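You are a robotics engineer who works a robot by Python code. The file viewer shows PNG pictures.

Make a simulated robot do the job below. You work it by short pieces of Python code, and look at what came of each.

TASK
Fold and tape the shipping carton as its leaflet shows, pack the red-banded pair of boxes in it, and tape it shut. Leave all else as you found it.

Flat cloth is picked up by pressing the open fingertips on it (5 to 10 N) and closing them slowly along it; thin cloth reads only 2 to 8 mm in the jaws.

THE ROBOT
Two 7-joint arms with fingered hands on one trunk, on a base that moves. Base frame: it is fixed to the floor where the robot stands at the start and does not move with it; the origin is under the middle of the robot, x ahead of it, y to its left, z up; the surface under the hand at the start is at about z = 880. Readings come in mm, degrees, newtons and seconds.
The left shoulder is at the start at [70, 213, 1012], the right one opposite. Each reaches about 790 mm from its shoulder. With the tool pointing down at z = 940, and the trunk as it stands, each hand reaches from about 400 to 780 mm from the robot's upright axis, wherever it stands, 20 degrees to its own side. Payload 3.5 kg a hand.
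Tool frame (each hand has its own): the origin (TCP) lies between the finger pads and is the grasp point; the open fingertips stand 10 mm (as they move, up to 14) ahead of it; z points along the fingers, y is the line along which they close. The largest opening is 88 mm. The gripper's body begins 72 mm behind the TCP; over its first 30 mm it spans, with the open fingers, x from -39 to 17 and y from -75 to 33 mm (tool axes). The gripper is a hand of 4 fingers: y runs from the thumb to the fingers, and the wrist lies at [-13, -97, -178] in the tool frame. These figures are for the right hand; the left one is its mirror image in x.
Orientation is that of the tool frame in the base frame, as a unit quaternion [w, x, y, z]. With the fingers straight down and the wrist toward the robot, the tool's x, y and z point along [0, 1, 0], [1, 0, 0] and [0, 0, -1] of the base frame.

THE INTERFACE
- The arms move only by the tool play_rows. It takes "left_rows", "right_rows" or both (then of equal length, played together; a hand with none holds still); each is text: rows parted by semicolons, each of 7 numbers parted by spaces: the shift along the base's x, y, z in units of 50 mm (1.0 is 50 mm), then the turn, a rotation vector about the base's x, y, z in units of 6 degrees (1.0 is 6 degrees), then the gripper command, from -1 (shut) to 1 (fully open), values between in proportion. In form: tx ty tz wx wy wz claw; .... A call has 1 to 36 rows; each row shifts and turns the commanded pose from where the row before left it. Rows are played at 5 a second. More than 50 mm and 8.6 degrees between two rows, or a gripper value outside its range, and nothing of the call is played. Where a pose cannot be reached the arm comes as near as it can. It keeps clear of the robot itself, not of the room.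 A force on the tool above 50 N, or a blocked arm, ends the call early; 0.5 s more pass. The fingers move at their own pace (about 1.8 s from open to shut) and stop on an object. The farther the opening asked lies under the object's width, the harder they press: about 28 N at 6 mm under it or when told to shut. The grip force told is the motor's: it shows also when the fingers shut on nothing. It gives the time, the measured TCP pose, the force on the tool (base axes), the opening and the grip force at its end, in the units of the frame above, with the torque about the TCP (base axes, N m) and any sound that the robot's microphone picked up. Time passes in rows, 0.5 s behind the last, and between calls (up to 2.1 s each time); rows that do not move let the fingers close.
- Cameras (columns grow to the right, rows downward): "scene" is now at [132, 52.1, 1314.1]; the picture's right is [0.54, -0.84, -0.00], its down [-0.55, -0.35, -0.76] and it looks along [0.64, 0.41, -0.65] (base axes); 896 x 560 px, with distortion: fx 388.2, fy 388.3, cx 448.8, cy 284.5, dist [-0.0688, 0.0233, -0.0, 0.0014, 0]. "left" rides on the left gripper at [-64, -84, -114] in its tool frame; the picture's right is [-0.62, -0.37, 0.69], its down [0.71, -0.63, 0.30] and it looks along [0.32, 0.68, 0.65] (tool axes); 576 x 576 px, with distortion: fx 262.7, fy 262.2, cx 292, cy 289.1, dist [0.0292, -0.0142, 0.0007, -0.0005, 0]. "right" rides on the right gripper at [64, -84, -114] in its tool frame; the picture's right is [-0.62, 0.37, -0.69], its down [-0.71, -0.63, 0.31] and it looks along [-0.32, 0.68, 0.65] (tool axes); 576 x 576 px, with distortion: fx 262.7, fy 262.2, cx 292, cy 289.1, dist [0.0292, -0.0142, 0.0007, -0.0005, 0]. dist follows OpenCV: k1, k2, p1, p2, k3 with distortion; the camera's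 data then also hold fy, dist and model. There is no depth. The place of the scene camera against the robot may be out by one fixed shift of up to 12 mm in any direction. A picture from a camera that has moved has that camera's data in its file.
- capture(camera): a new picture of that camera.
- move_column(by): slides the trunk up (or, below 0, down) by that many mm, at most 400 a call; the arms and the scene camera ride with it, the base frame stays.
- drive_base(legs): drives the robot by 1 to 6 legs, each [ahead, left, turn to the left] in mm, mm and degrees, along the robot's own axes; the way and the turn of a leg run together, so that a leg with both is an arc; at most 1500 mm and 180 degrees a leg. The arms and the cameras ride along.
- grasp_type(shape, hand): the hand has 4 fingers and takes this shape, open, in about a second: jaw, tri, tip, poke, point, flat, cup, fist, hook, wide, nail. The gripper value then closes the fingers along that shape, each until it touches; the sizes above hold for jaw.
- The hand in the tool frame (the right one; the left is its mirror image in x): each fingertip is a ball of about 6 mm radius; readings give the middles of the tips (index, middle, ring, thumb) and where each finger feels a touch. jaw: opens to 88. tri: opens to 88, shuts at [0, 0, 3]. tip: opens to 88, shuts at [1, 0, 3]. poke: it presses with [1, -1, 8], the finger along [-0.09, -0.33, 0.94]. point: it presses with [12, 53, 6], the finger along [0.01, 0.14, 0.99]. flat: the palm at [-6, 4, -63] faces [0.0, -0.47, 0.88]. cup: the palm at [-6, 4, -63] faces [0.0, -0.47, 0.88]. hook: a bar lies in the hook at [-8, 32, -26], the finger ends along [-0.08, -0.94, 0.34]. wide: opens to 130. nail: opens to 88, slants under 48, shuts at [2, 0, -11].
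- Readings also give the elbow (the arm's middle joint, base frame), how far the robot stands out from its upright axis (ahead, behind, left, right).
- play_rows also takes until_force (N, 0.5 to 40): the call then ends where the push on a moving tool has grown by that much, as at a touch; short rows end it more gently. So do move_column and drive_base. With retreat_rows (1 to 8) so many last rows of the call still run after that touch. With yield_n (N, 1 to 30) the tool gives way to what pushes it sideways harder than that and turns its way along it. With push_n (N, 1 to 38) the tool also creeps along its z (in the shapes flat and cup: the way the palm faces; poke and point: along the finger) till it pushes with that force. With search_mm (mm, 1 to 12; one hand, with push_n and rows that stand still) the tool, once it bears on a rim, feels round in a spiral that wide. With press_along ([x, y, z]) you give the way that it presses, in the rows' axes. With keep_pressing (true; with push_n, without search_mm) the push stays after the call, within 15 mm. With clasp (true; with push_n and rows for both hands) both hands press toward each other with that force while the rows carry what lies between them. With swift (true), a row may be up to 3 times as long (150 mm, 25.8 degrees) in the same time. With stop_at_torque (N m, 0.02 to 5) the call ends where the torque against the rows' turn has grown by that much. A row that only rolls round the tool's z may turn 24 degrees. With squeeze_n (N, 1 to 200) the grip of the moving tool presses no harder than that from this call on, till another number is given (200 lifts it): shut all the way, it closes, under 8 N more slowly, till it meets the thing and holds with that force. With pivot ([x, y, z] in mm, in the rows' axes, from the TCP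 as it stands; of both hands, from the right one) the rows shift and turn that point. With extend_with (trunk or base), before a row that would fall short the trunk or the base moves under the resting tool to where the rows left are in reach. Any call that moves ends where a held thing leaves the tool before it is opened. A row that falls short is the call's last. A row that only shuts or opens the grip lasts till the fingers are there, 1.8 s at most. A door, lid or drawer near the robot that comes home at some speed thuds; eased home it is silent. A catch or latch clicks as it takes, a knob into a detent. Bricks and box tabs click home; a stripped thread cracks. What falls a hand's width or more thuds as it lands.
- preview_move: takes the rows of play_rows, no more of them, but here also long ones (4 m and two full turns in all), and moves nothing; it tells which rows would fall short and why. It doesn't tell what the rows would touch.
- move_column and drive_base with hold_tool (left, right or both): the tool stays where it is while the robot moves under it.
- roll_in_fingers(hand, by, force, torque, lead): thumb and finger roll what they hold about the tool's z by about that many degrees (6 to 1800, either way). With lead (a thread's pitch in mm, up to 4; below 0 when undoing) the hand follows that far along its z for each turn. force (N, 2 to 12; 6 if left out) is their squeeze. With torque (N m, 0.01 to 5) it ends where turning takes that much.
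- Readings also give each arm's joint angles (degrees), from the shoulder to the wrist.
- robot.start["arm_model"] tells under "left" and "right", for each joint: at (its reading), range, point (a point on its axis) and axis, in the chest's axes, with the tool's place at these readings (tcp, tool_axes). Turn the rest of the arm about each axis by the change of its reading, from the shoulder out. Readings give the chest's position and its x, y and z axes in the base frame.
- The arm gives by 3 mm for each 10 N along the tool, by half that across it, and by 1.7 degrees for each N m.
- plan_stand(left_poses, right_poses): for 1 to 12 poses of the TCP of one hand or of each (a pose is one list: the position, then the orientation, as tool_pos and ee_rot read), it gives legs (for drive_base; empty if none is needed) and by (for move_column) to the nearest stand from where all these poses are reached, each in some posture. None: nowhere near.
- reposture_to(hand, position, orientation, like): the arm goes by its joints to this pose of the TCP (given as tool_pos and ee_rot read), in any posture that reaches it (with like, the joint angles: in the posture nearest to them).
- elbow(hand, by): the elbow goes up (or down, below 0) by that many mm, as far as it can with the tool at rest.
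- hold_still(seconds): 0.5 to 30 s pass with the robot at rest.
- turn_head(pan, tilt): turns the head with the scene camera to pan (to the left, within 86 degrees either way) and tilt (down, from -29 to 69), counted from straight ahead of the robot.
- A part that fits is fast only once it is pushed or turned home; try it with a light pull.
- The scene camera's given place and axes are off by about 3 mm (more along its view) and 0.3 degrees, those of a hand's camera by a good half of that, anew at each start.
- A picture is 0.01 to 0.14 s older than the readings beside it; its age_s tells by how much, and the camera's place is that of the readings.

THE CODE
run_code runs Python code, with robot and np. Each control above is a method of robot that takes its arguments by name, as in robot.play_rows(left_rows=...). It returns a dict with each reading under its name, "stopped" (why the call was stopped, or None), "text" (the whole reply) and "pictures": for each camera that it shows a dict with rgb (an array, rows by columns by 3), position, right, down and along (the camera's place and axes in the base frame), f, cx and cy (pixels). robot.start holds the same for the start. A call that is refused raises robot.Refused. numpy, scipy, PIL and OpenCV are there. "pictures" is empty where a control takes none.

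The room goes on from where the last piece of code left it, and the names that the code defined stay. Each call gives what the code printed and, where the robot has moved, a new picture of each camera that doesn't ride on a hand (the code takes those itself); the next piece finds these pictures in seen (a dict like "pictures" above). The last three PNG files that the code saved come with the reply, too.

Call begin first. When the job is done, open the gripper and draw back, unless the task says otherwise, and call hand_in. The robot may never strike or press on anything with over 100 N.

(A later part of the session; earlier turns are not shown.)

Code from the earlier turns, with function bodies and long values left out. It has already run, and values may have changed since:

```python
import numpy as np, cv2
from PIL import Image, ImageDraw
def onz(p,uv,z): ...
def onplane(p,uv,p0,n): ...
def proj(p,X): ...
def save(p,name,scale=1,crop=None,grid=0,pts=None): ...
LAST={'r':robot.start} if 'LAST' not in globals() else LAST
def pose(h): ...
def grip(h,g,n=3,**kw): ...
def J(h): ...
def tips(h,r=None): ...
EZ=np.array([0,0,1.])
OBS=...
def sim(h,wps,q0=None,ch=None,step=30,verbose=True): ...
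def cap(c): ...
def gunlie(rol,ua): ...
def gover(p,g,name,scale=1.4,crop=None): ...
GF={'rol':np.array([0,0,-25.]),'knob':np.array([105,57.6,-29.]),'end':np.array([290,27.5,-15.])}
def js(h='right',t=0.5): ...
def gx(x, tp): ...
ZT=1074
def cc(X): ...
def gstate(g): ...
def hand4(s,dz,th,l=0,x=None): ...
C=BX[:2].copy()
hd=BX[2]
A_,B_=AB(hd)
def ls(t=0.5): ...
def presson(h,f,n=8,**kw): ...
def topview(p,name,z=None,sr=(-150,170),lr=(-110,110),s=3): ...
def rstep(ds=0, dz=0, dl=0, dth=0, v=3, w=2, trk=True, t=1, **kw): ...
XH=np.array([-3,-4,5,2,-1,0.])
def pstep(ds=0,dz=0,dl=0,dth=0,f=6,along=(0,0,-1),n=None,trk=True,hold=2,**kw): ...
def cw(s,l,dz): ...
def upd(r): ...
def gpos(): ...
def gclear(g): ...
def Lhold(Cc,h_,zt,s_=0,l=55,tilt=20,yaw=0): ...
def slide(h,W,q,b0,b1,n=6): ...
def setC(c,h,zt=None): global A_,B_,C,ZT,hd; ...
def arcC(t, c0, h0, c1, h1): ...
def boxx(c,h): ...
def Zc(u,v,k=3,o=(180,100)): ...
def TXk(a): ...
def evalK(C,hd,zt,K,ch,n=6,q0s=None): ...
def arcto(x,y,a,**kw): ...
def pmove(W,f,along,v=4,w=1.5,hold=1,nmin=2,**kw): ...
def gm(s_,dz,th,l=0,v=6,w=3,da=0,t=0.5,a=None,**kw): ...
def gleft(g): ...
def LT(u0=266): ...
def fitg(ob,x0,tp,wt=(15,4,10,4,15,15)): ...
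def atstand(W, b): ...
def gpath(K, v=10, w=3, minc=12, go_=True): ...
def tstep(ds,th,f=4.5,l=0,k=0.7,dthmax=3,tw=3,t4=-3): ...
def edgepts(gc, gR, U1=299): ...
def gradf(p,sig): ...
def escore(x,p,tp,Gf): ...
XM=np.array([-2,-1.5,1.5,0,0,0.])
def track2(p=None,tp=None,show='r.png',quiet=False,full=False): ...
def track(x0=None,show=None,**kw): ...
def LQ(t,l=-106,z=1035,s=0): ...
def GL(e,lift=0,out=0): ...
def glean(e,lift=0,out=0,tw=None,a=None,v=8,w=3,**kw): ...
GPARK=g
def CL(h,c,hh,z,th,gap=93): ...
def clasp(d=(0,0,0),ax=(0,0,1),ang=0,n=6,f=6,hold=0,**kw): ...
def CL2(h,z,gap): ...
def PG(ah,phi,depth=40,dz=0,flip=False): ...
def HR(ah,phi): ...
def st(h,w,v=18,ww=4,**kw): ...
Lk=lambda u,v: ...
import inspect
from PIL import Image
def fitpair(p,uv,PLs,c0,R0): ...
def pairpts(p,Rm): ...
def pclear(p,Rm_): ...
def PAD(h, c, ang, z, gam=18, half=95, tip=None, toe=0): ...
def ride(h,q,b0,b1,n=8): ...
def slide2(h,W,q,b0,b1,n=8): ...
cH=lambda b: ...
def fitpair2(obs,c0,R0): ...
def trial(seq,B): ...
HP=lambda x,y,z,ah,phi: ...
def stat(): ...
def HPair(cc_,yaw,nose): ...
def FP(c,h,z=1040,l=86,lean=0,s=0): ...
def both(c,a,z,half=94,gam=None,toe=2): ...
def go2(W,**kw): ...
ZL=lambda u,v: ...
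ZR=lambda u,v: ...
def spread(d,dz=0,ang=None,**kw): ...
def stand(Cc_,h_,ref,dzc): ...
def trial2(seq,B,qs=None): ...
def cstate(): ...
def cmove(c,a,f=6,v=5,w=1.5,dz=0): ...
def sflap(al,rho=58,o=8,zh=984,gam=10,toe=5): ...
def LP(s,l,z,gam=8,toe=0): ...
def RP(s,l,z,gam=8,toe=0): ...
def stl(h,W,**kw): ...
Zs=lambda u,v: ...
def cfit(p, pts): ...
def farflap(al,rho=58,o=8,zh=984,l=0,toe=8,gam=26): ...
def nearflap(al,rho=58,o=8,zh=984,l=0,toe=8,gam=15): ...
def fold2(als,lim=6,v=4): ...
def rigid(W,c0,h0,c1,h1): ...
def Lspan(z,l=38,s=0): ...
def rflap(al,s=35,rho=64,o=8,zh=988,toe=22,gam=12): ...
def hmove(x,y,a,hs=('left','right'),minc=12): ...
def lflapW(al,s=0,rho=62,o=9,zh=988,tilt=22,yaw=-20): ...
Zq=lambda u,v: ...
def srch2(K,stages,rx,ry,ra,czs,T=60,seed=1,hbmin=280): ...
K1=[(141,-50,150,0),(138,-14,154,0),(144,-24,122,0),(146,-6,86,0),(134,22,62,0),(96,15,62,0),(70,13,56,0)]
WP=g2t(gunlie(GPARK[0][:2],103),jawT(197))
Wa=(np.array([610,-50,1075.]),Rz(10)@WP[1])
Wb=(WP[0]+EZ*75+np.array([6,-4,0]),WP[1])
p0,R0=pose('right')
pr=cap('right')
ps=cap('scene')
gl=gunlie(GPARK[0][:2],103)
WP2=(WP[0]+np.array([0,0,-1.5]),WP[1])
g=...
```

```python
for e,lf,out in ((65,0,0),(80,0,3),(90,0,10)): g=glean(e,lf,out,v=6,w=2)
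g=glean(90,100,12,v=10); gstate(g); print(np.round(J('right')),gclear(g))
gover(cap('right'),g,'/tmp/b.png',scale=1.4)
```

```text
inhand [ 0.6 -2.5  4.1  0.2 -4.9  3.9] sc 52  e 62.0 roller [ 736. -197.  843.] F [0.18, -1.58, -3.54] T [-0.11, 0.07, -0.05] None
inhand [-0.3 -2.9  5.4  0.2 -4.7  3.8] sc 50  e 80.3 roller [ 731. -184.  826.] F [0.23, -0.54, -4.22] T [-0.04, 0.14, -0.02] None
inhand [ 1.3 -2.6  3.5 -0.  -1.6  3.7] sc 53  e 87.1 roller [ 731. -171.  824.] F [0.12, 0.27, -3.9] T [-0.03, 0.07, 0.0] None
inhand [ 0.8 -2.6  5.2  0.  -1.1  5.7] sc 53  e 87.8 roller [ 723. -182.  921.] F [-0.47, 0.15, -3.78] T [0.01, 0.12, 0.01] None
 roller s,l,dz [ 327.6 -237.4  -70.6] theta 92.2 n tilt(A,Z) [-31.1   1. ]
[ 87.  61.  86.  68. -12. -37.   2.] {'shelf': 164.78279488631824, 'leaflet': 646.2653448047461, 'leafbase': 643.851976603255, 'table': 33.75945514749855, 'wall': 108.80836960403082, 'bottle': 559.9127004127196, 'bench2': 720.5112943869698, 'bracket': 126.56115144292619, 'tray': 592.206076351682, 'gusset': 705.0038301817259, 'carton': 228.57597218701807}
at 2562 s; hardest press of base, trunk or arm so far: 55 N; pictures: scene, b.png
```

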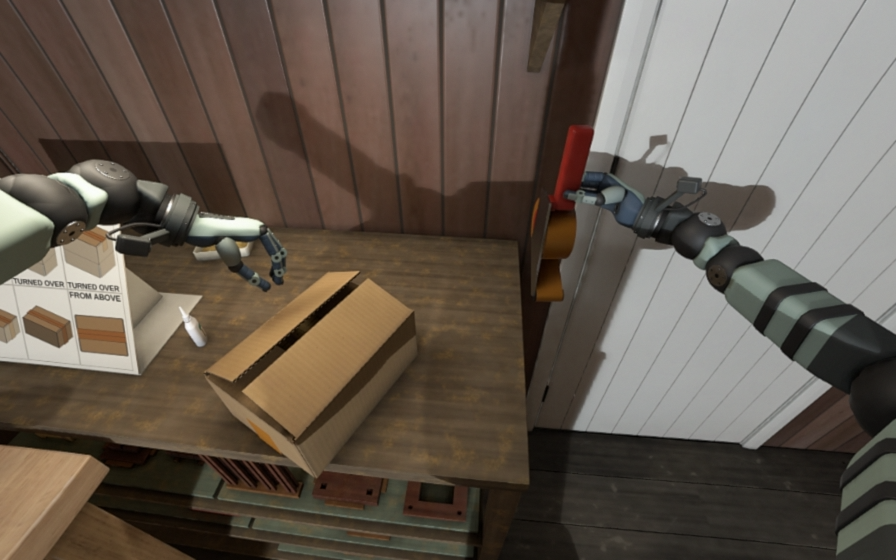

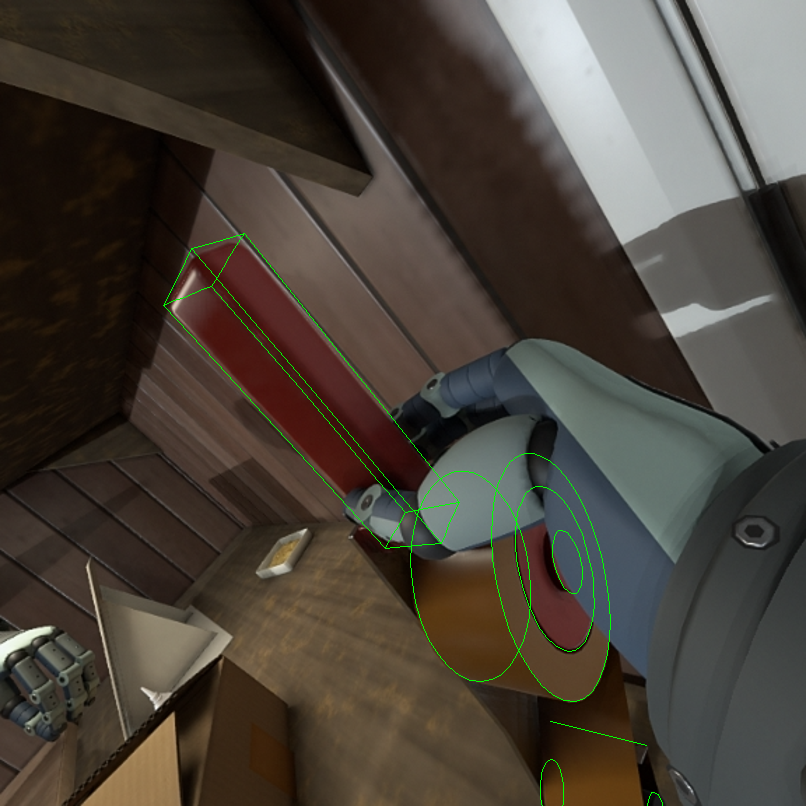

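```python
r=grip('left',1,n=6,quiet=True)
WH=Lhold(C,hd,ZT,-62,0,0,38); OBK=OBS.pop('carton')
stl('left',[(WH[0]+EZ*65,WH[1])],v=14,w=5)
stl('left',[(WH[0]+EZ*25,WH[1]),(WH[0]+EZ*1,WH[1])],v=4,until_force=12)
r=presson('left',16); r=ls(); print(np.round([cc(x) for x in tips('left')]))
pl=cap('left'); topview(pl,'/tmp/b.png'); ps=cap('scene'); save(ps,'/tmp/a.png',scale=3,crop=(170,220,470,490))
```

```text
left tips [[-36, -42, 1063], [-24, -34, 1061], [-14, -25, 1063], [-94, 40, 1064]] F(A,B,z) [ 0.3 -0.   0. ] [150, 30, 24, 96, 1, -59, -86] {} None
   left tips [[-35, -42, 1002], [-22, -33, 1001], [-13, -25, 1003], [-93, 39, 1004]] F(A,B,z) [0.4 0.4 5.5] [144, 30, 21, 100, -2, -51, -90] {} None
 L [-61.3, -1.1, 5.1] F [-1.1, 1.9, 14.9]  | R F [0.0, 0.2, 0.0] T [-0.03, 0.01, 0.0]
[[-35. -43. 996.]
 [-23. -35. 995.]
 [-13. -26. 997.]
 [-91.  37. 995.]]
at 2578 s; hardest press of base, trunk or arm so far: 55 N; pictures: scene, b.png, a.png
```

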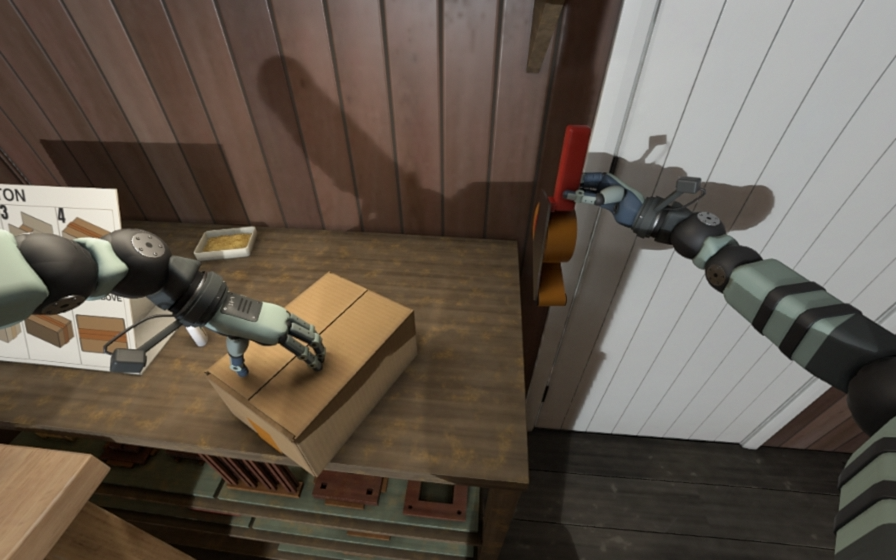

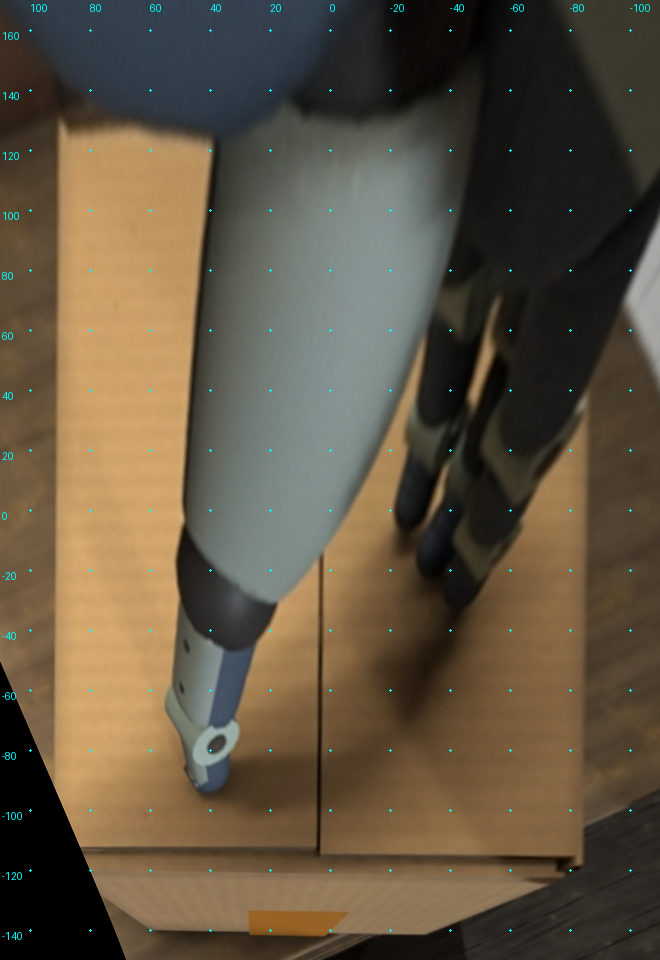

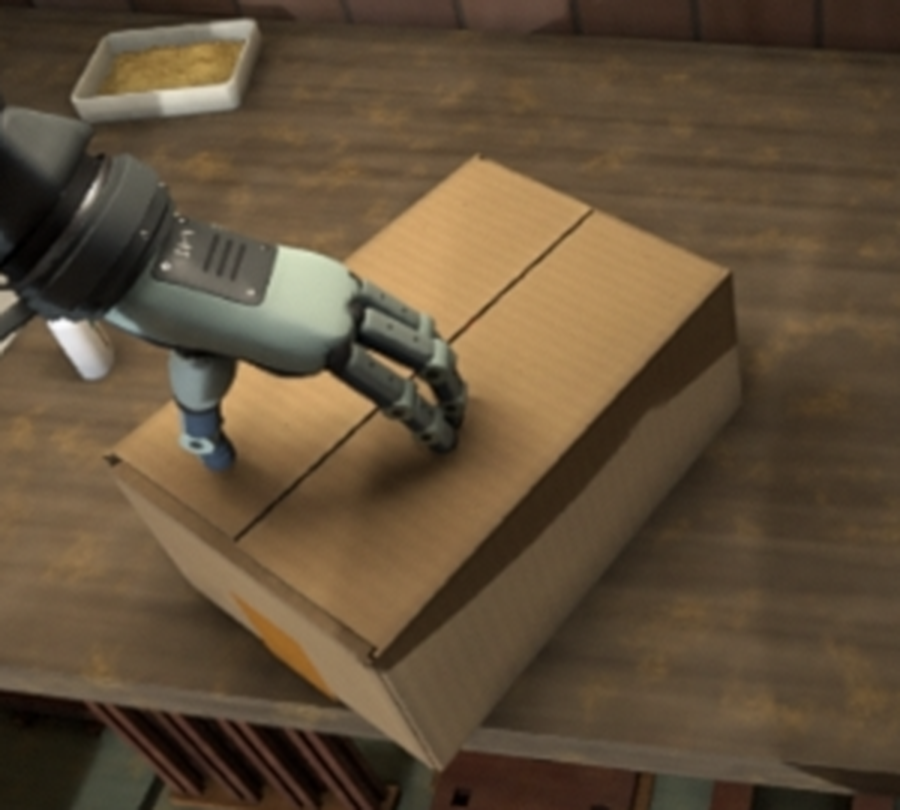

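```python
Zs=lambda u,v:np.array((170+u/3,220+v/3))
for uv in [(592,210),(236,540),(480,157),(727,270),(115,458),(376,655)]: print(np.round(cc(onz(ps,Zs(*uv),991.5)),1))
setC(C+(A_*1.2+B_*2.5)[:2],hd-0.3,991.5)
OBS['carton']=(np.r_[C,880],[A_,B_,EZ],(-122,-87,0),(122,87,112))
a_=XH[5]
Kgo=[(250,-150,-20,100,a_),(185,-60,-10,125,a_),(165,0,-30,145,2),(150,0,-48,149,0)]
Ws=gpath(Kgo,go_=False,minc=5); q=J('right')
for W in Ws: q,*_=sim('right',[W],q)
for k in K1: q,*_=sim('right',[hand4(*k[:3])],q)
```

```text
[113.   -4.5 991.5]
[-116.    -5.3  991.5]
[115.2  77.3 991.5]
[112.7 -90.5 991.5]
[-117.5   73.9  991.5]
[-120.8  -91.1  991.5]
{'table': 11, 'wall': 33, 'carton': 15}
 sim right: err 0 margin 41 q [100, 60, 84, 103, 7, 30, 11] elb [ 431. -484. 1149.] {}
 sim right: err 0 margin 45 q [100, 41, 86, 82, 25, 22, 40] elb [ 469. -394. 1163.] {}
 sim right: err 0 margin 47 q [95, 24, 87, 52, 30, 1, 52] elb [ 480. -306. 1142.] {}
 sim right: err 0 margin 47 q [92, 24, 87, 53, 30, 0, 56] elb [ 481. -307. 1130.] {}
 sim right: err 0 margin 49 q [92, 26, 85, 58, 27, 5, 55] elb [ 481. -316. 1127.] {}
 sim right: err 0 margin 47 q [95, 24, 86, 55, 31, 1, 58] elb [ 481. -311. 1141.] {}
 sim right: err 0 margin 50 q [104, 29, 77, 81, 22, 29, 47] elb [ 475. -339. 1183.] {}
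 sim right: err 0 margin 43 q [117, 25, 63, 101, 3, 58, 23] elb [ 458. -323. 1236.] {}
 sim right: err 0 margin 31 q [132, 8, 42, 109, -17, 76, 10] elb [ 410. -257. 1303.] {}
 sim right: err 0 margin 30 q [129, 7, 49, 112, -15, 82, 6] elb [ 414. -247. 1294.] {}
 sim right: err 0 margin 22 q [131, -1, 48, 114, -14, 90, 6] elb [ 395. -214. 1301.] {}
at 2578 s; hardest press of base, trunk or arm so far: 55 N; pictures: none, as the robot has not moved
```

```python
Kgo=[(250,-150,-20,100,a_),(190,-60,-10,125,a_),(172,0,-25,143,3),(160,0,-42,147,2)]
Ws=gpath(Kgo,v=10,w=3,minc=10)
pr=cap('right'); g=gx(XH,pose('right')); im=gover(pr,g,None,scale=1.7); d=ImageDraw.Draw(im)
for a,b in [((122,-87,0),(122,87,0)),((122,-87,-111),(122,87,-111)),((122,87,0),(122,87,-111)),((122,-87,0),(122,-87,-111)),((122,0,0),(122,0,-111)),((122,0,0),(-122,0,0))]:
    uv=(np.array(proj(pr,np.linspace(cw(*a),cw(*b),12)))+0.5)*1.7; d.line([tuple(x) for x in uv],fill=(0,255,255),width=1)
im.save('/tmp/b.png')
```

```text
{'table': 21, 'wall': 31, 'carton': 25}
 L [-62.6, -3.6, 5.4] F [-0.8, 1.0, 15.8]  | R F [0.2, -0.1, 0.1] T [-0.0, -0.2, 0.01]
inhand [-4.  -1.4  3.5  0.2 -0.9 -0.8] sc 46  roller s,l,dz [156.9   0.9 -52.5] theta 144.3 n tilt(A,Z) [0.  0.6]
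   J [87, 25, 100, 53, 33, 6, 44]
at 2590 s; hardest press of base, trunk or arm so far: 55 N; pictures: scene, b.png
```

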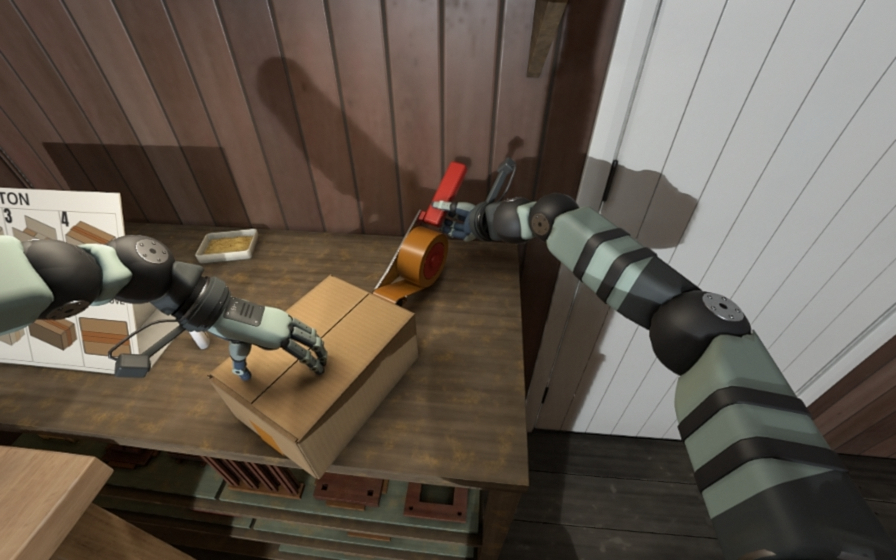

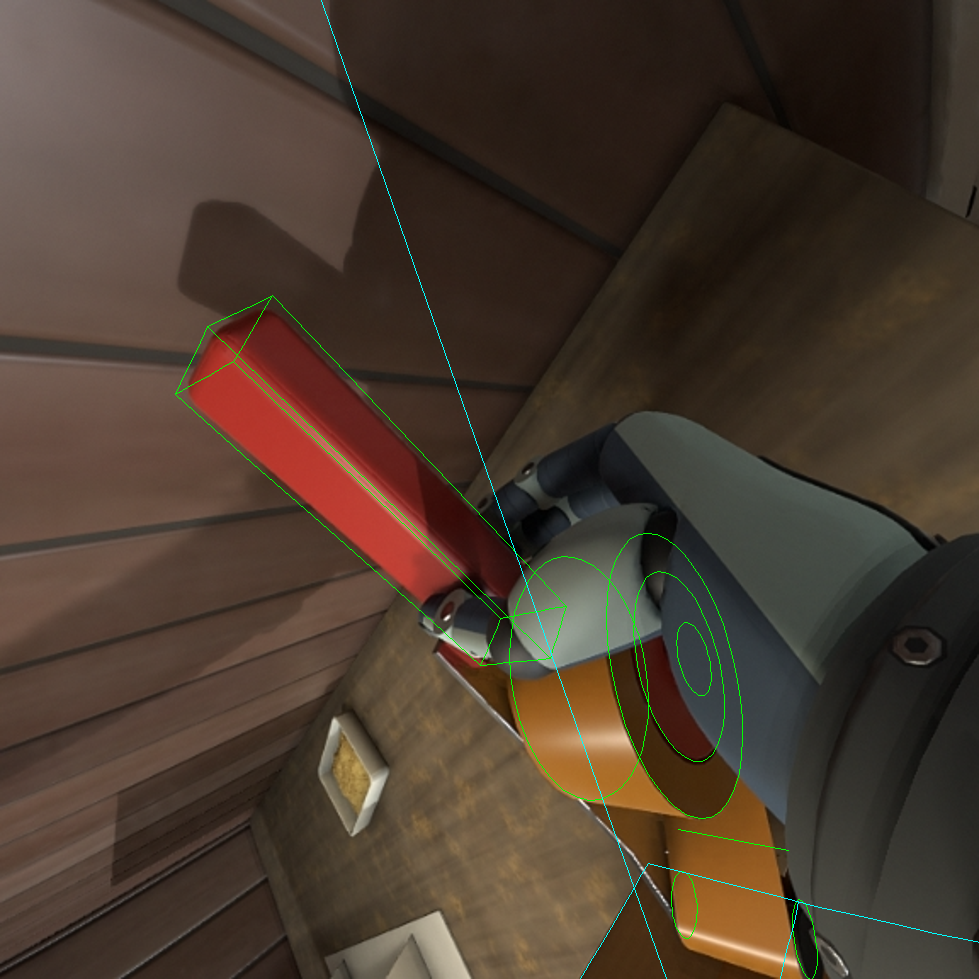

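```python
im=Image.fromarray(np.clip(pr['rgb'].astype(float)*1.8,0,255).astype(np.uint8)).crop((320,460,520,576)).resize((1200,696),Image.BICUBIC); im.save('/tmp/b.png')
ps=cap('scene'); gover(ps,g,'/tmp/a.png',scale=5,crop=(320,150,520,330))
print(pr['position'],cc(pr['position']))
```

```text
[ 775.2  -72.3 1135.5] [ 340.  -117.4 1135.5]
at 2592 s; hardest press of base, trunk or arm so far: 55 N; pictures: b.png, a.png
```

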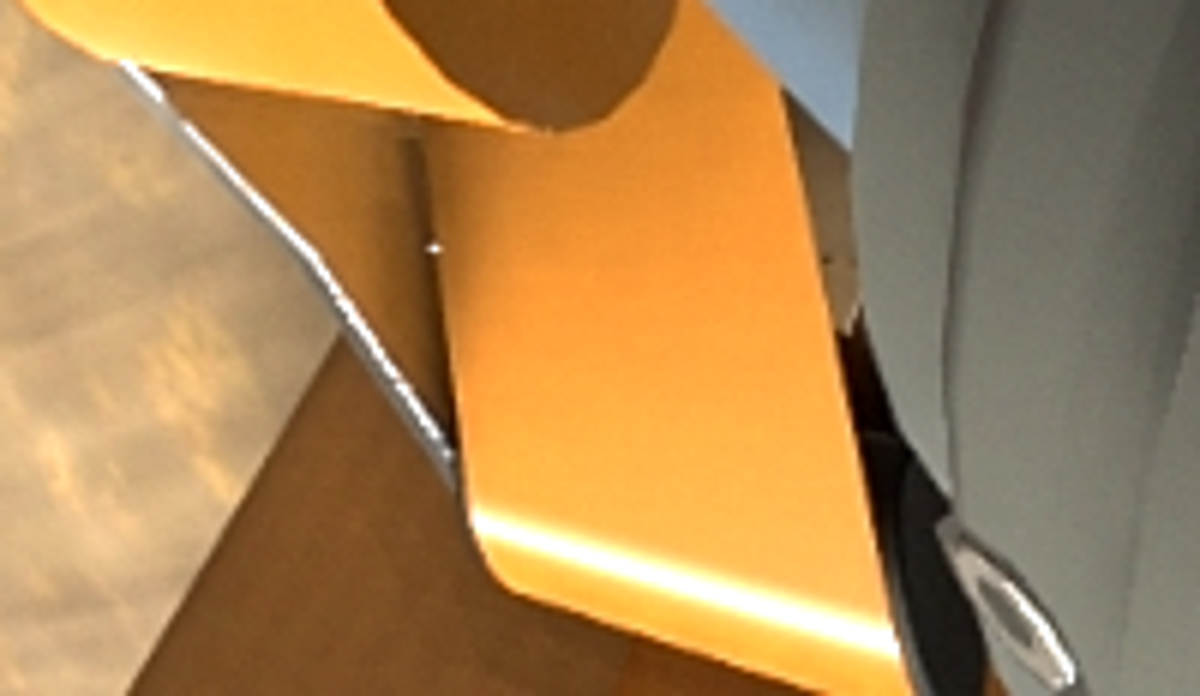

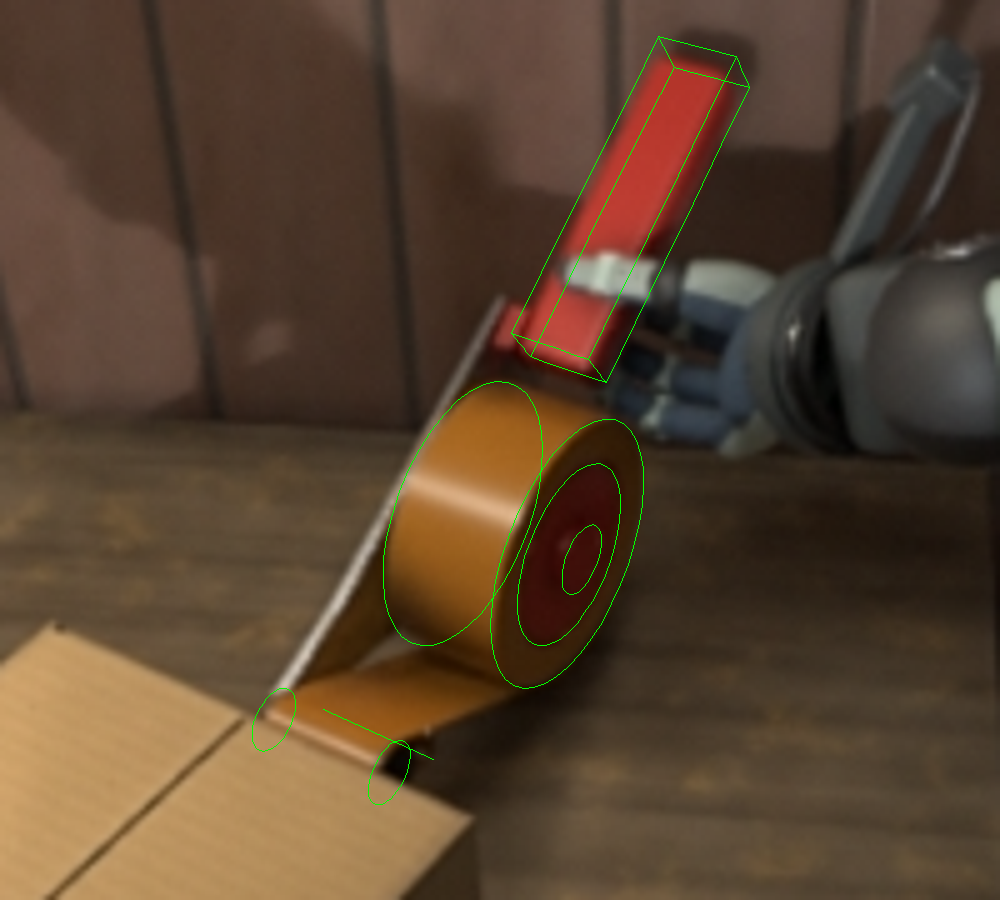

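```python
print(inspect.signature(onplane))
for s0 in (119,122):
  for uv in [(340,335),(130,690),(630,648),(612,690)]:
    u=(320+(uv[0]+.5)/6-.5,460+(uv[1]+.5)/6-.5); print(s0,np.round(cc(onplane(pr,u,cw(s0,0,0),A_)),1))
# scene camera: check on known points (left fingertips) 
save(ps,'/tmp/a.png',scale=6,crop=(190,260,430,440),pts=list(tips('left'))+[cw(s_,l_,0) for s_ in (-115,0,115) for l_ in (-87,0,87)])
```

```text
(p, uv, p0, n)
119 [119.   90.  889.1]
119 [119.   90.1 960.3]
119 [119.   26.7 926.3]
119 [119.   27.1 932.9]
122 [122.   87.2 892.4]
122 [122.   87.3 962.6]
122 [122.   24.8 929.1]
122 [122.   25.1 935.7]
at 2592 s; hardest press of base, trunk or arm so far: 55 N; pictures: a.png
```

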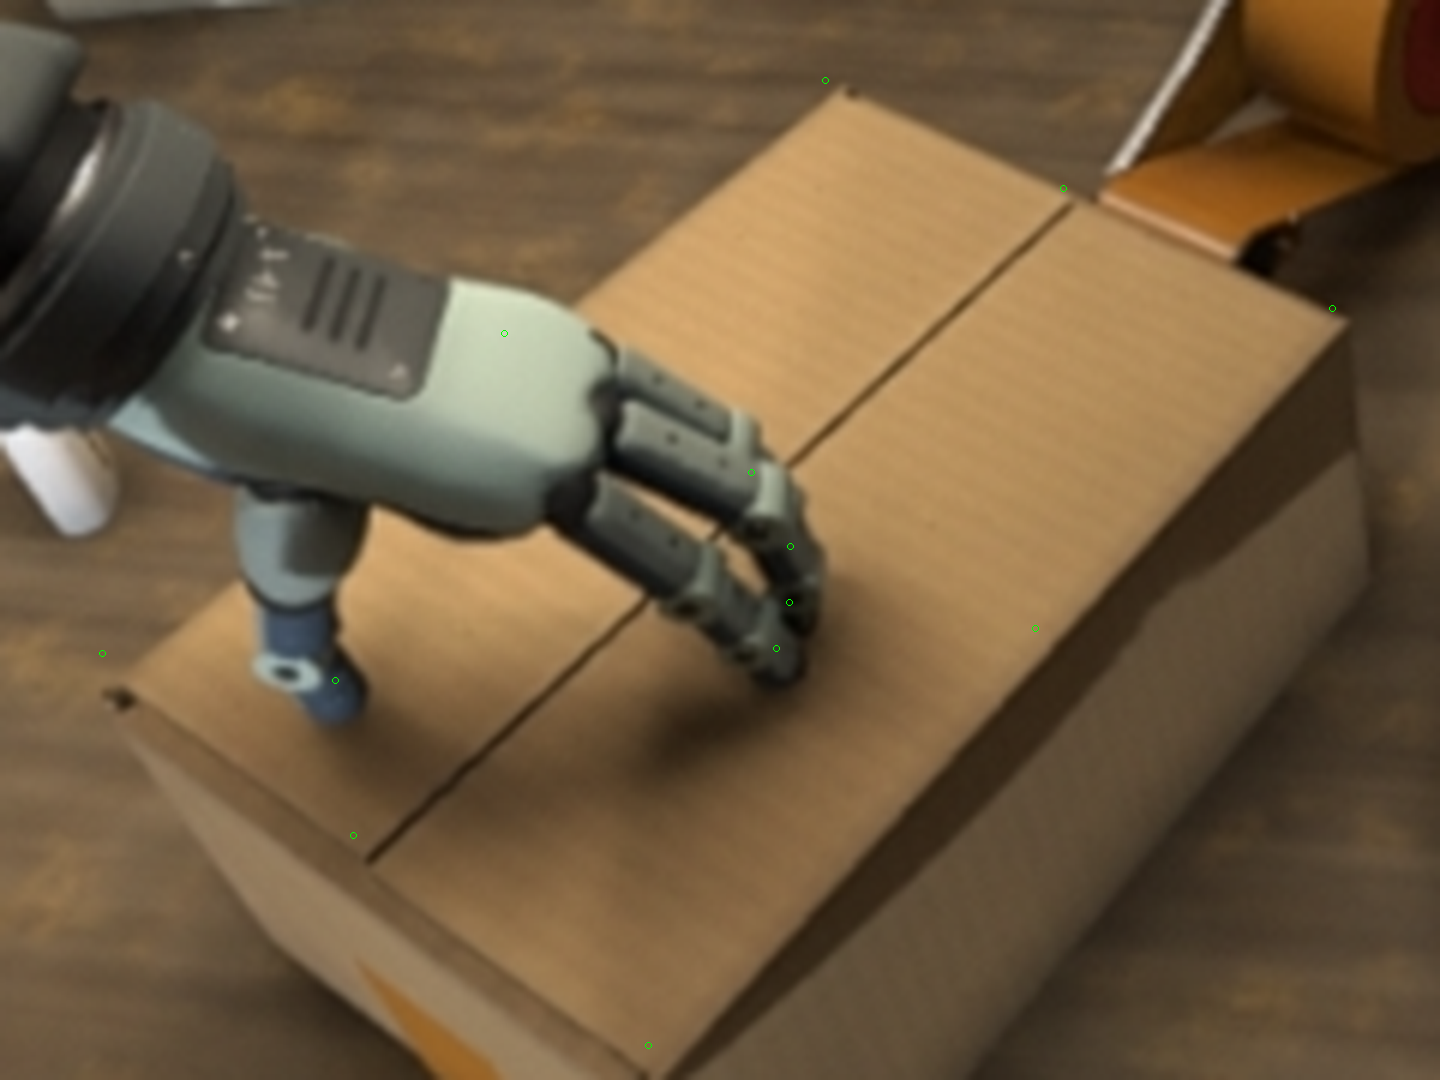

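```python
OBK=OBS.pop('carton')
_gclear=gclear
def gclear(g):
    d=_gclear(g); d['table']+=8; return d
r=gm(142,-50,147,v=4)
r=pstep(f=3,along=-A_,n=3); print(r.get('heard'),LAST['r'].get('heard'))
print(gclear(gx(XH,pose('right')))['table']-8)
```

```text
L [-62.9, -3.7, 5.3] F [-0.0, 0.6, 15.7]  | R F [0.1, -0.4, -0.3] T [0.01, -0.25, 0.01]
inhand [-0.8 -3.4  3.9  0.8 -1.8  1.1] sc 47  roller s,l,dz [144.6  -3.9 -44.4] theta 148.8 n tilt(A,Z) [-1.1 -0.1]
   J [87, 25, 100, 54, 36, 6, 46] [476.3, -310.3, 1119.9]
 L [-62.5, -3.5, 5.9] F [0.4, 1.0, 16.8]  | R F [0.1, -0.1, -0.1] T [-0.03, -0.22, -0.03]
inhand [-2.6 -3.4  3.2  0.8 -2.3 -0.3] sc 48  roller s,l,dz [139.5  -5.6 -47.4] theta 147.6 n tilt(A,Z) [-1.5 -0.3]
None None
14.739464769961955
at 2601 s; hardest press of base, trunk or arm so far: 55 N; pictures: scene
```

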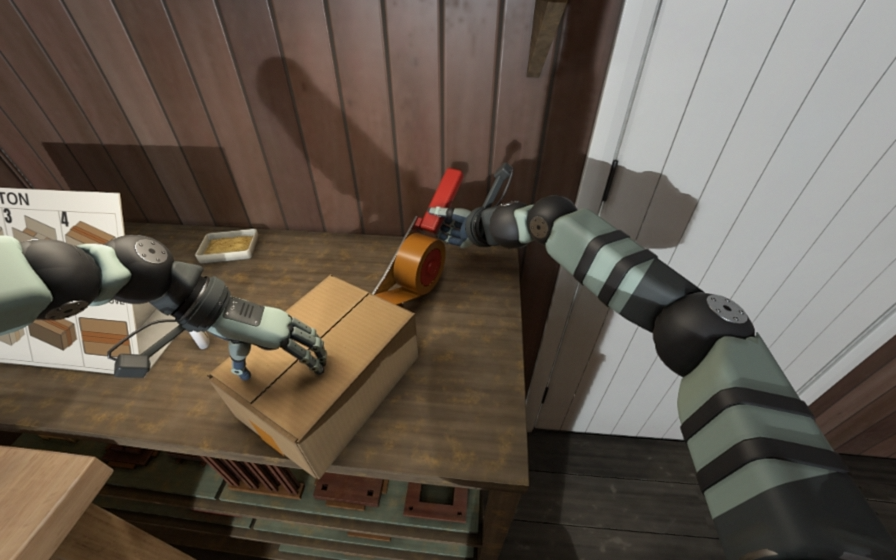

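```python
def avgtrack(n=3):
    xs=[]
    for i in range(n): track2(show=None,quiet=True); xs.append(XH.copy())
    XH[:]=np.mean(xs,0); print('avg',np.round(XH,1),np.round(np.std(xs,0),1)); g=gx(XH,pose('right')); gstate(g); return g
avgtrack()
r=gm(139,-51,152,l=0,v=3); g=avgtrack(2); print('table',gclear(g)['table']-8)
r=pstep(f=3.5,along=-A_,n=6); print(LAST['r']['text'][-300:])
```

```text
avg [-2.6 -3.5  2.6  0.5 -1.2 -0.6] [0.1 0.3 0.1 0.1 0.4 1.3]
 roller s,l,dz [139.7  -2.2 -48.1] theta 147.4 n tilt(A,Z) [-0.4  0. ]
Traceback (most recent call last):
  File "code389", line 6, in <module>
    r=gm(139,-51,152,l=0,v=3); g=avgtrack(2); print('table',gclear(g)['table']-8)
  File "code221", line 3, in gm
    W=hand4(s_,dz,th,l,x); gc=gclear(gx(x,W)); assert min(gc.values())>12,gc
                                                      ^^^^^^^^^^^^^^^^^^^
AssertionError: {'shelf': 319.45113497242755, 'leaflet': 379.29583188612264, 'leafbase': 370.8290449760399, 'table': 9.936732743844345, 'wall': 42.51943606836185, 'bottle': 279.34678336078434, 'bench2': 442.03178421482704, 'bracket': 215.3959602633721, 'tray': 347.57936513917366, 'gusset': 438.64784441271206}
at 2607 s; hardest press of base, trunk or arm so far: 55 N; pictures: none, as the robot has not moved
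```

```python
r=gm(139,-49,151,l=0,v=3); g=avgtrack(2); print('table',gclear(g)['table']-8)
r=pstep(f=3.5,along=-A_,n=6); print([ (k,v) for k,v in LAST['r'].items() if 'hear' in k or 'sound' in k])
```

```text
L [-62.7, -3.6, 5.2] F [0.3, 0.7, 15.0]  | R F [0.4, -0.1, 0.2] T [-0.02, -0.23, 0.05]
inhand [-4.1 -2.8  2.7  0.6 -1.  -0.9] sc 48  roller s,l,dz [138.9   0.  -54.1] theta 150.3 n tilt(A,Z) [-0.1  0. ]
   J [86, 24, 101, 52, 36, 4, 48] [481.4, -303.8, 1115.1]
avg [-3.1 -3.1  2.5  0.4 -0.5 -1.3] [0.4 0.  0.1 0.1 0.  0.4]
 roller s,l,dz [140.2   1.7 -54.8] theta 149.8 n tilt(A,Z) [0.4 0.2]
table 2.7002476803767195
 L [-62.5, -3.7, 5.1] F [0.6, 0.4, 14.9]  | R F [1.3, 0.1, -0.1] T [-0.04, -0.29, 0.0]
inhand [-2.6 -4.3  3.5  0.5 -0.6 -3.7] sc 46  roller s,l,dz [135.1   1.  -61. ] theta 147.4 n tilt(A,Z) [0.4 0.2]
[]
at 2620 s; hardest press of base, trunk or arm so far: 55 N; pictures: scene
```

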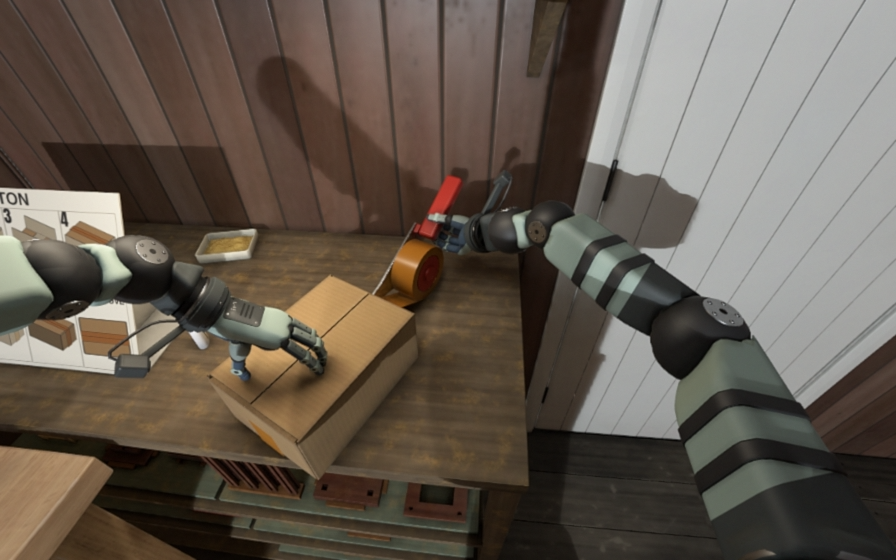

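```python
def heard(r): 
    t=r['text']; return [l for l in t.split('\n') if 'heard' in l or 'sound' in l]
r=rstep(dz=7,dth=3.5,ds=2); print('table',gclear(gx(XH,pose('right')))['table']-8)
ps=cap('scene'); gover(ps,gx(XH,pose('right')),'/tmp/a.png',scale=5,crop=(320,160,520,340))
```

```text
L [-62.6, -3.7, 5.3] F [-0.2, 0.9, 15.8]  | R F [2.4, -0.2, -0.2] T [-0.02, -0.44, 0.04]
inhand [-2.1 -2.8  2.3  0.4 -0.2 -5.8] sc 46  roller s,l,dz [134.    2.1 -49.9] theta 149.0 n tilt(A,Z) [0.6 0.2]
table 9.234148909847477
at 2626 s; hardest press of base, trunk or arm so far: 55 N; pictures: scene, a.png
```

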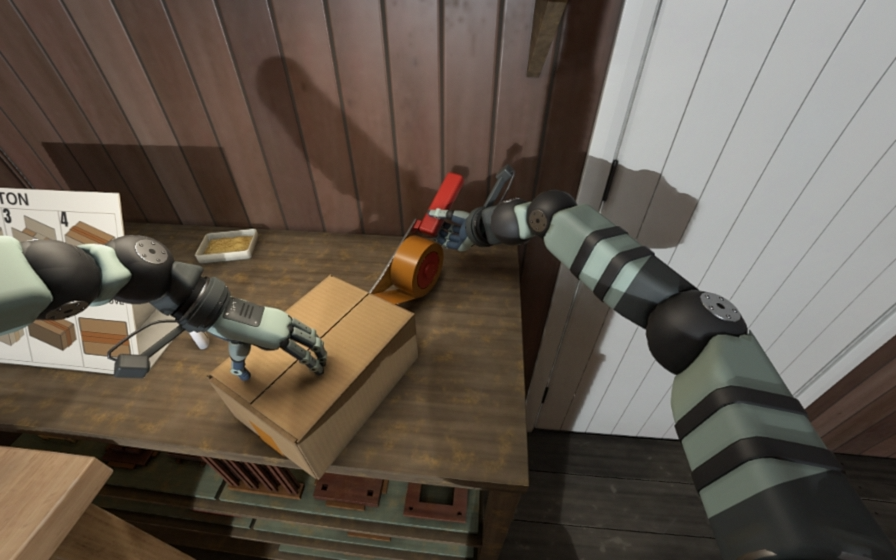

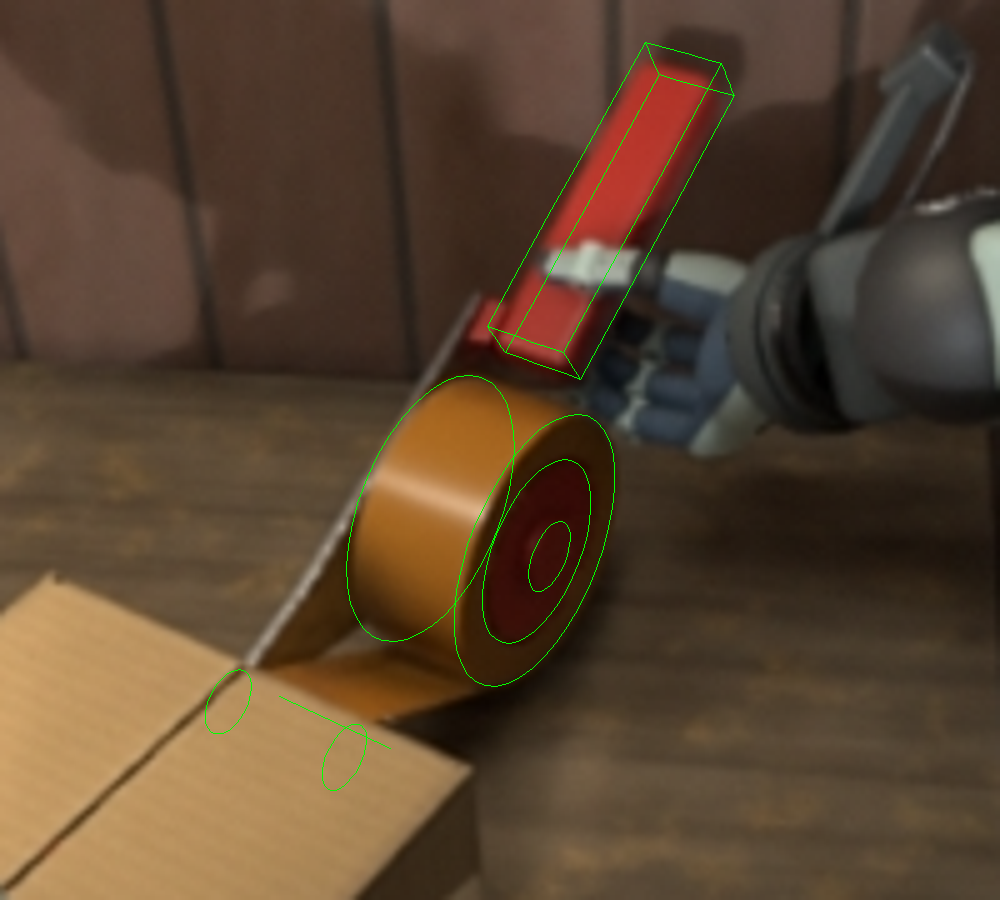

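```python
if '_upd0' not in globals():
    _upd0=upd
    def upd(r):
        r=_upd0(r)
        if r.get('heard'): print('  ** HEARD',r['heard'])
        return r
r=pstep(dth=3,dz=-3,ds=0,f=4,along=-A_,n=4); print('table',gclear(gx(XH,pose('right')))['table']-8)
```

```text
[ heard rip ]
 L [-62.5, -3.7, 5.5] F [-0.7, 1.5, 15.9]  | R F [4.4, 0.1, 0.2] T [0.03, -0.49, -0.01]
inhand [-4.  -1.6  2.9 -0.2  0.5 -8.4] sc 44  roller s,l,dz [135.8   4.7 -52. ] theta 149.2 n tilt(A,Z) [ 1.8 -0.1]
table 6.799992767393064
at 2631 s; hardest press of base, trunk or arm so far: 55 N; pictures: scene
```

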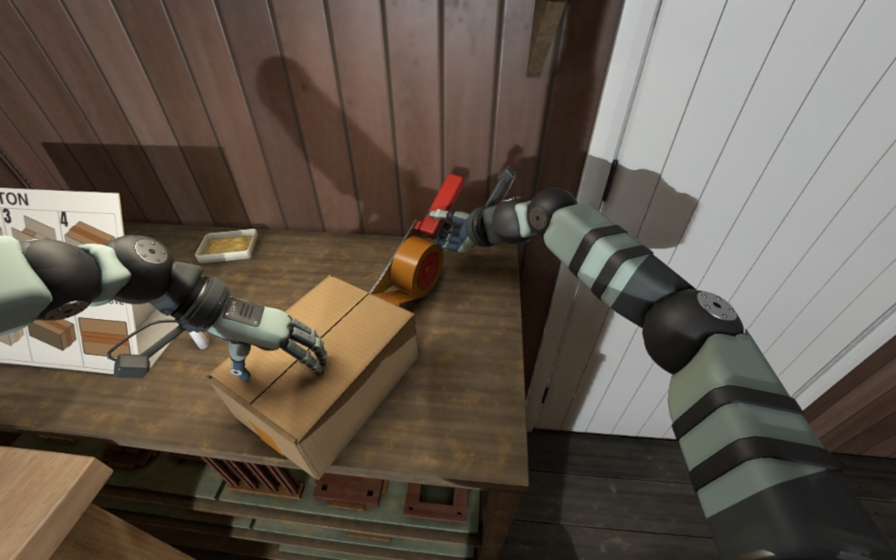

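```python
for i in range(4):
    r=pstep(dz=2,dth=2,ds=1.2,dl=-0.7,f=4.2,along=-A_,n=3)
    if gpos()[0][2]>-27: break
```

```text
L [-62.7, -3.7, 5.5] F [-0.8, 1.1, 16.4]  | R F [4.6, -0.0, 0.2] T [0.0, -0.6, 0.0]
inhand [-3.2 -2.5  3.8  0.2 -0.3 -9.9] sc 42  roller s,l,dz [134.1   2.4 -50.1] theta 149.3 n tilt(A,Z) [ 1.1 -0.1]
 L [-62.8, -3.7, 5.5] F [-1.3, 0.9, 16.7]  | R F [4.2, 0.1, -0.7] T [0.0, -0.64, -0.01]
inhand [ -4.9  -2.    2.3  -0.   -0.6 -11.3] sc 41  roller s,l,dz [134.5  -0.  -45.7] theta 150.0 n tilt(A,Z) [ 0.8 -0.2]
   [ heard rip ]
 L [-62.6, -3.7, 5.5] F [-1.1, 1.3, 16.2]  | R F [5.4, 0.1, -0.2] T [-0.01, -0.67, 0.03]
inhand [ -3.5  -2.7   4.2   0.2   0.1 -12.3] sc 41  roller s,l,dz [135.3   1.8 -39.8] theta 150.9 n tilt(A,Z) [1.2 0. ]
 L [-62.8, -3.8, 5.6] F [-1.4, 0.7, 16.3]  | R F [4.8, -0.1, -0.3] T [-0.02, -0.61, -0.03]
inhand [ -4.9  -3.3   4.3   0.3  -0.7 -12.3] sc 40  roller s,l,dz [134.5  -1.  -32.3] theta 152.8 n tilt(A,Z) [ 0.6 -0.3]
at 2646 s; hardest press of base, trunk or arm so far: 55 N; pictures: scene
```

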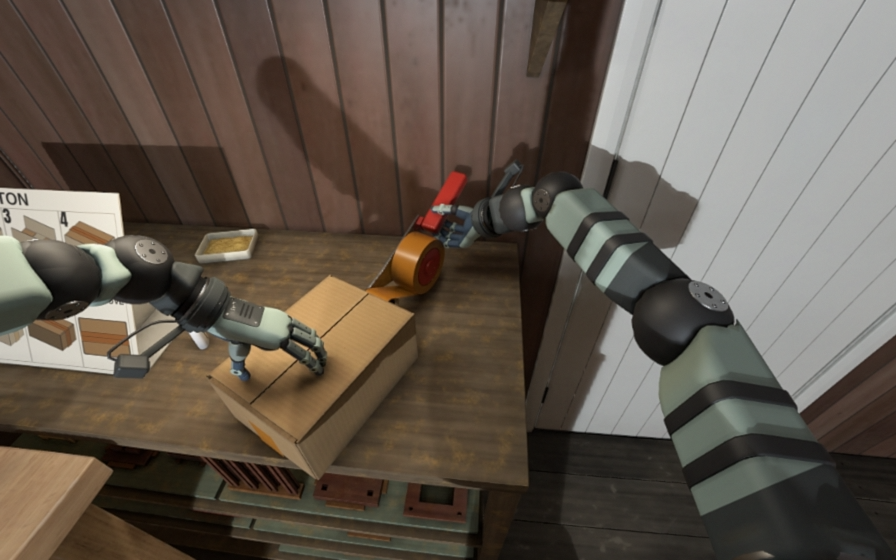

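```python
for i in range(4):
    r=pstep(dz=1,dth=1.8,ds=1.2,f=3.8,along=-A_,n=3)
    if gpos()[0][2]>-18: break
js()
```

```text
L [-62.7, -3.9, 5.5] F [-1.1, 0.8, 16.6]  | R F [4.7, 0.1, -0.1] T [-0.06, -0.61, 0.0]
inhand [ -5.   -1.    1.2   0.8  -0.1 -12.7] sc 38  roller s,l,dz [133.8  -0.8 -26.4] theta 154.5 n tilt(A,Z) [0.8 0.3]
   [ heard rip ]
 L [-62.8, -3.7, 5.5] F [-1.3, 1.2, 16.2]  | R F [4.1, -0.3, -0.7] T [-0.02, -0.58, 0.01]
inhand [ -3.9  -1.4   1.7   0.5  -0.5 -12.7] sc 40  roller s,l,dz [134.2  -1.2 -19.5] theta 156.3 n tilt(A,Z) [ 0.6 -0.1]
 L [-65.1, -2.7, 6.6] F [-0.8, 0.7, 15.3]  | R F [0.1, 0.2, -0.5] T [0.01, -0.34, 0.0]
inhand [-0.9 -0.4  0.8  0.6 -2.4 -1.2] sc 42  roller s,l,dz [130.1  -8.4  27.9] theta 170.1 n tilt(A,Z) [-1.5 -0.2]
 tips [[4, 12, 3], [-11, 14, 4], [-24, 16, 0], [-1, -17, 3]] g 20.9 F [-0.23, -0.23, -4.45] T [-0.1, -0.29, -0.03]
at 2661 s; hardest press of base, trunk or arm so far: 55 N; pictures: scene
```

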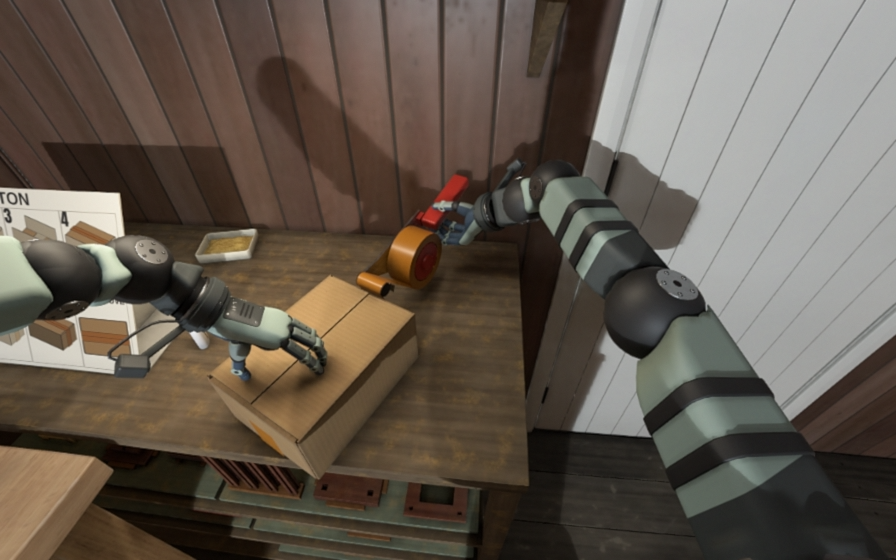

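```python
for k in [(139,12,158),(141,6,145),(141,6,130)]:
    r=gm(*k,v=5,w=2.5)
ps=cap('scene'); gover(ps,gx(XH,pose('right')),'/tmp/a.png',scale=5,crop=(300,140,500,340)); pl=cap('left'); topview(pl,'/tmp/b.png')
```

```text
L [-62.5, -3.0, 5.9] F [-0.2, 0.5, 16.8]  | R F [-0.3, 0.0, -0.1] T [0.06, -0.28, -0.01]
inhand [-4.7 -2.6  2.1  0.2 -1.7 -8.4] sc 44  roller s,l,dz [141.1   3.6  -9.2] theta 151.1 n tilt(A,Z) [1.3 0. ]
   J [92, 21, 102, 45, 45, -2, 54] [479.7, -288.5, 1141.5]
 L [-62.8, -3.0, 6.3] F [0.1, -0.2, 15.1]  | R F [-0.1, 0.2, -0.0] T [-0.01, -0.22, 0.03]
inhand [-4.8 -3.3  3.5 -0.  -1.6 -7.5] sc 42  roller s,l,dz [139.9   0.4   6.1] theta 145.5 n tilt(A,Z) [-0.1 -0.4]
   J [95, 22, 102, 50, 45, 2, 53] [479.6, -298.7, 1159.8]
 L [-62.9, -2.7, 6.5] F [-0.5, 0.2, 15.0]  | R F [-0.0, -0.4, -0.1] T [0.0, -0.19, -0.03]
inhand [-2.9 -3.7  2.8  0.2 -1.4 -6.7] sc 43  roller s,l,dz [137.5   0.4  11. ] theta 130.8 n tilt(A,Z) [0.  0.4]
   J [98, 27, 100, 68, 42, 16, 52] [476.8, -322.7, 1166.9]
at 2678 s; hardest press of base, trunk or arm so far: 55 N; pictures: scene, a.png, b.png
```

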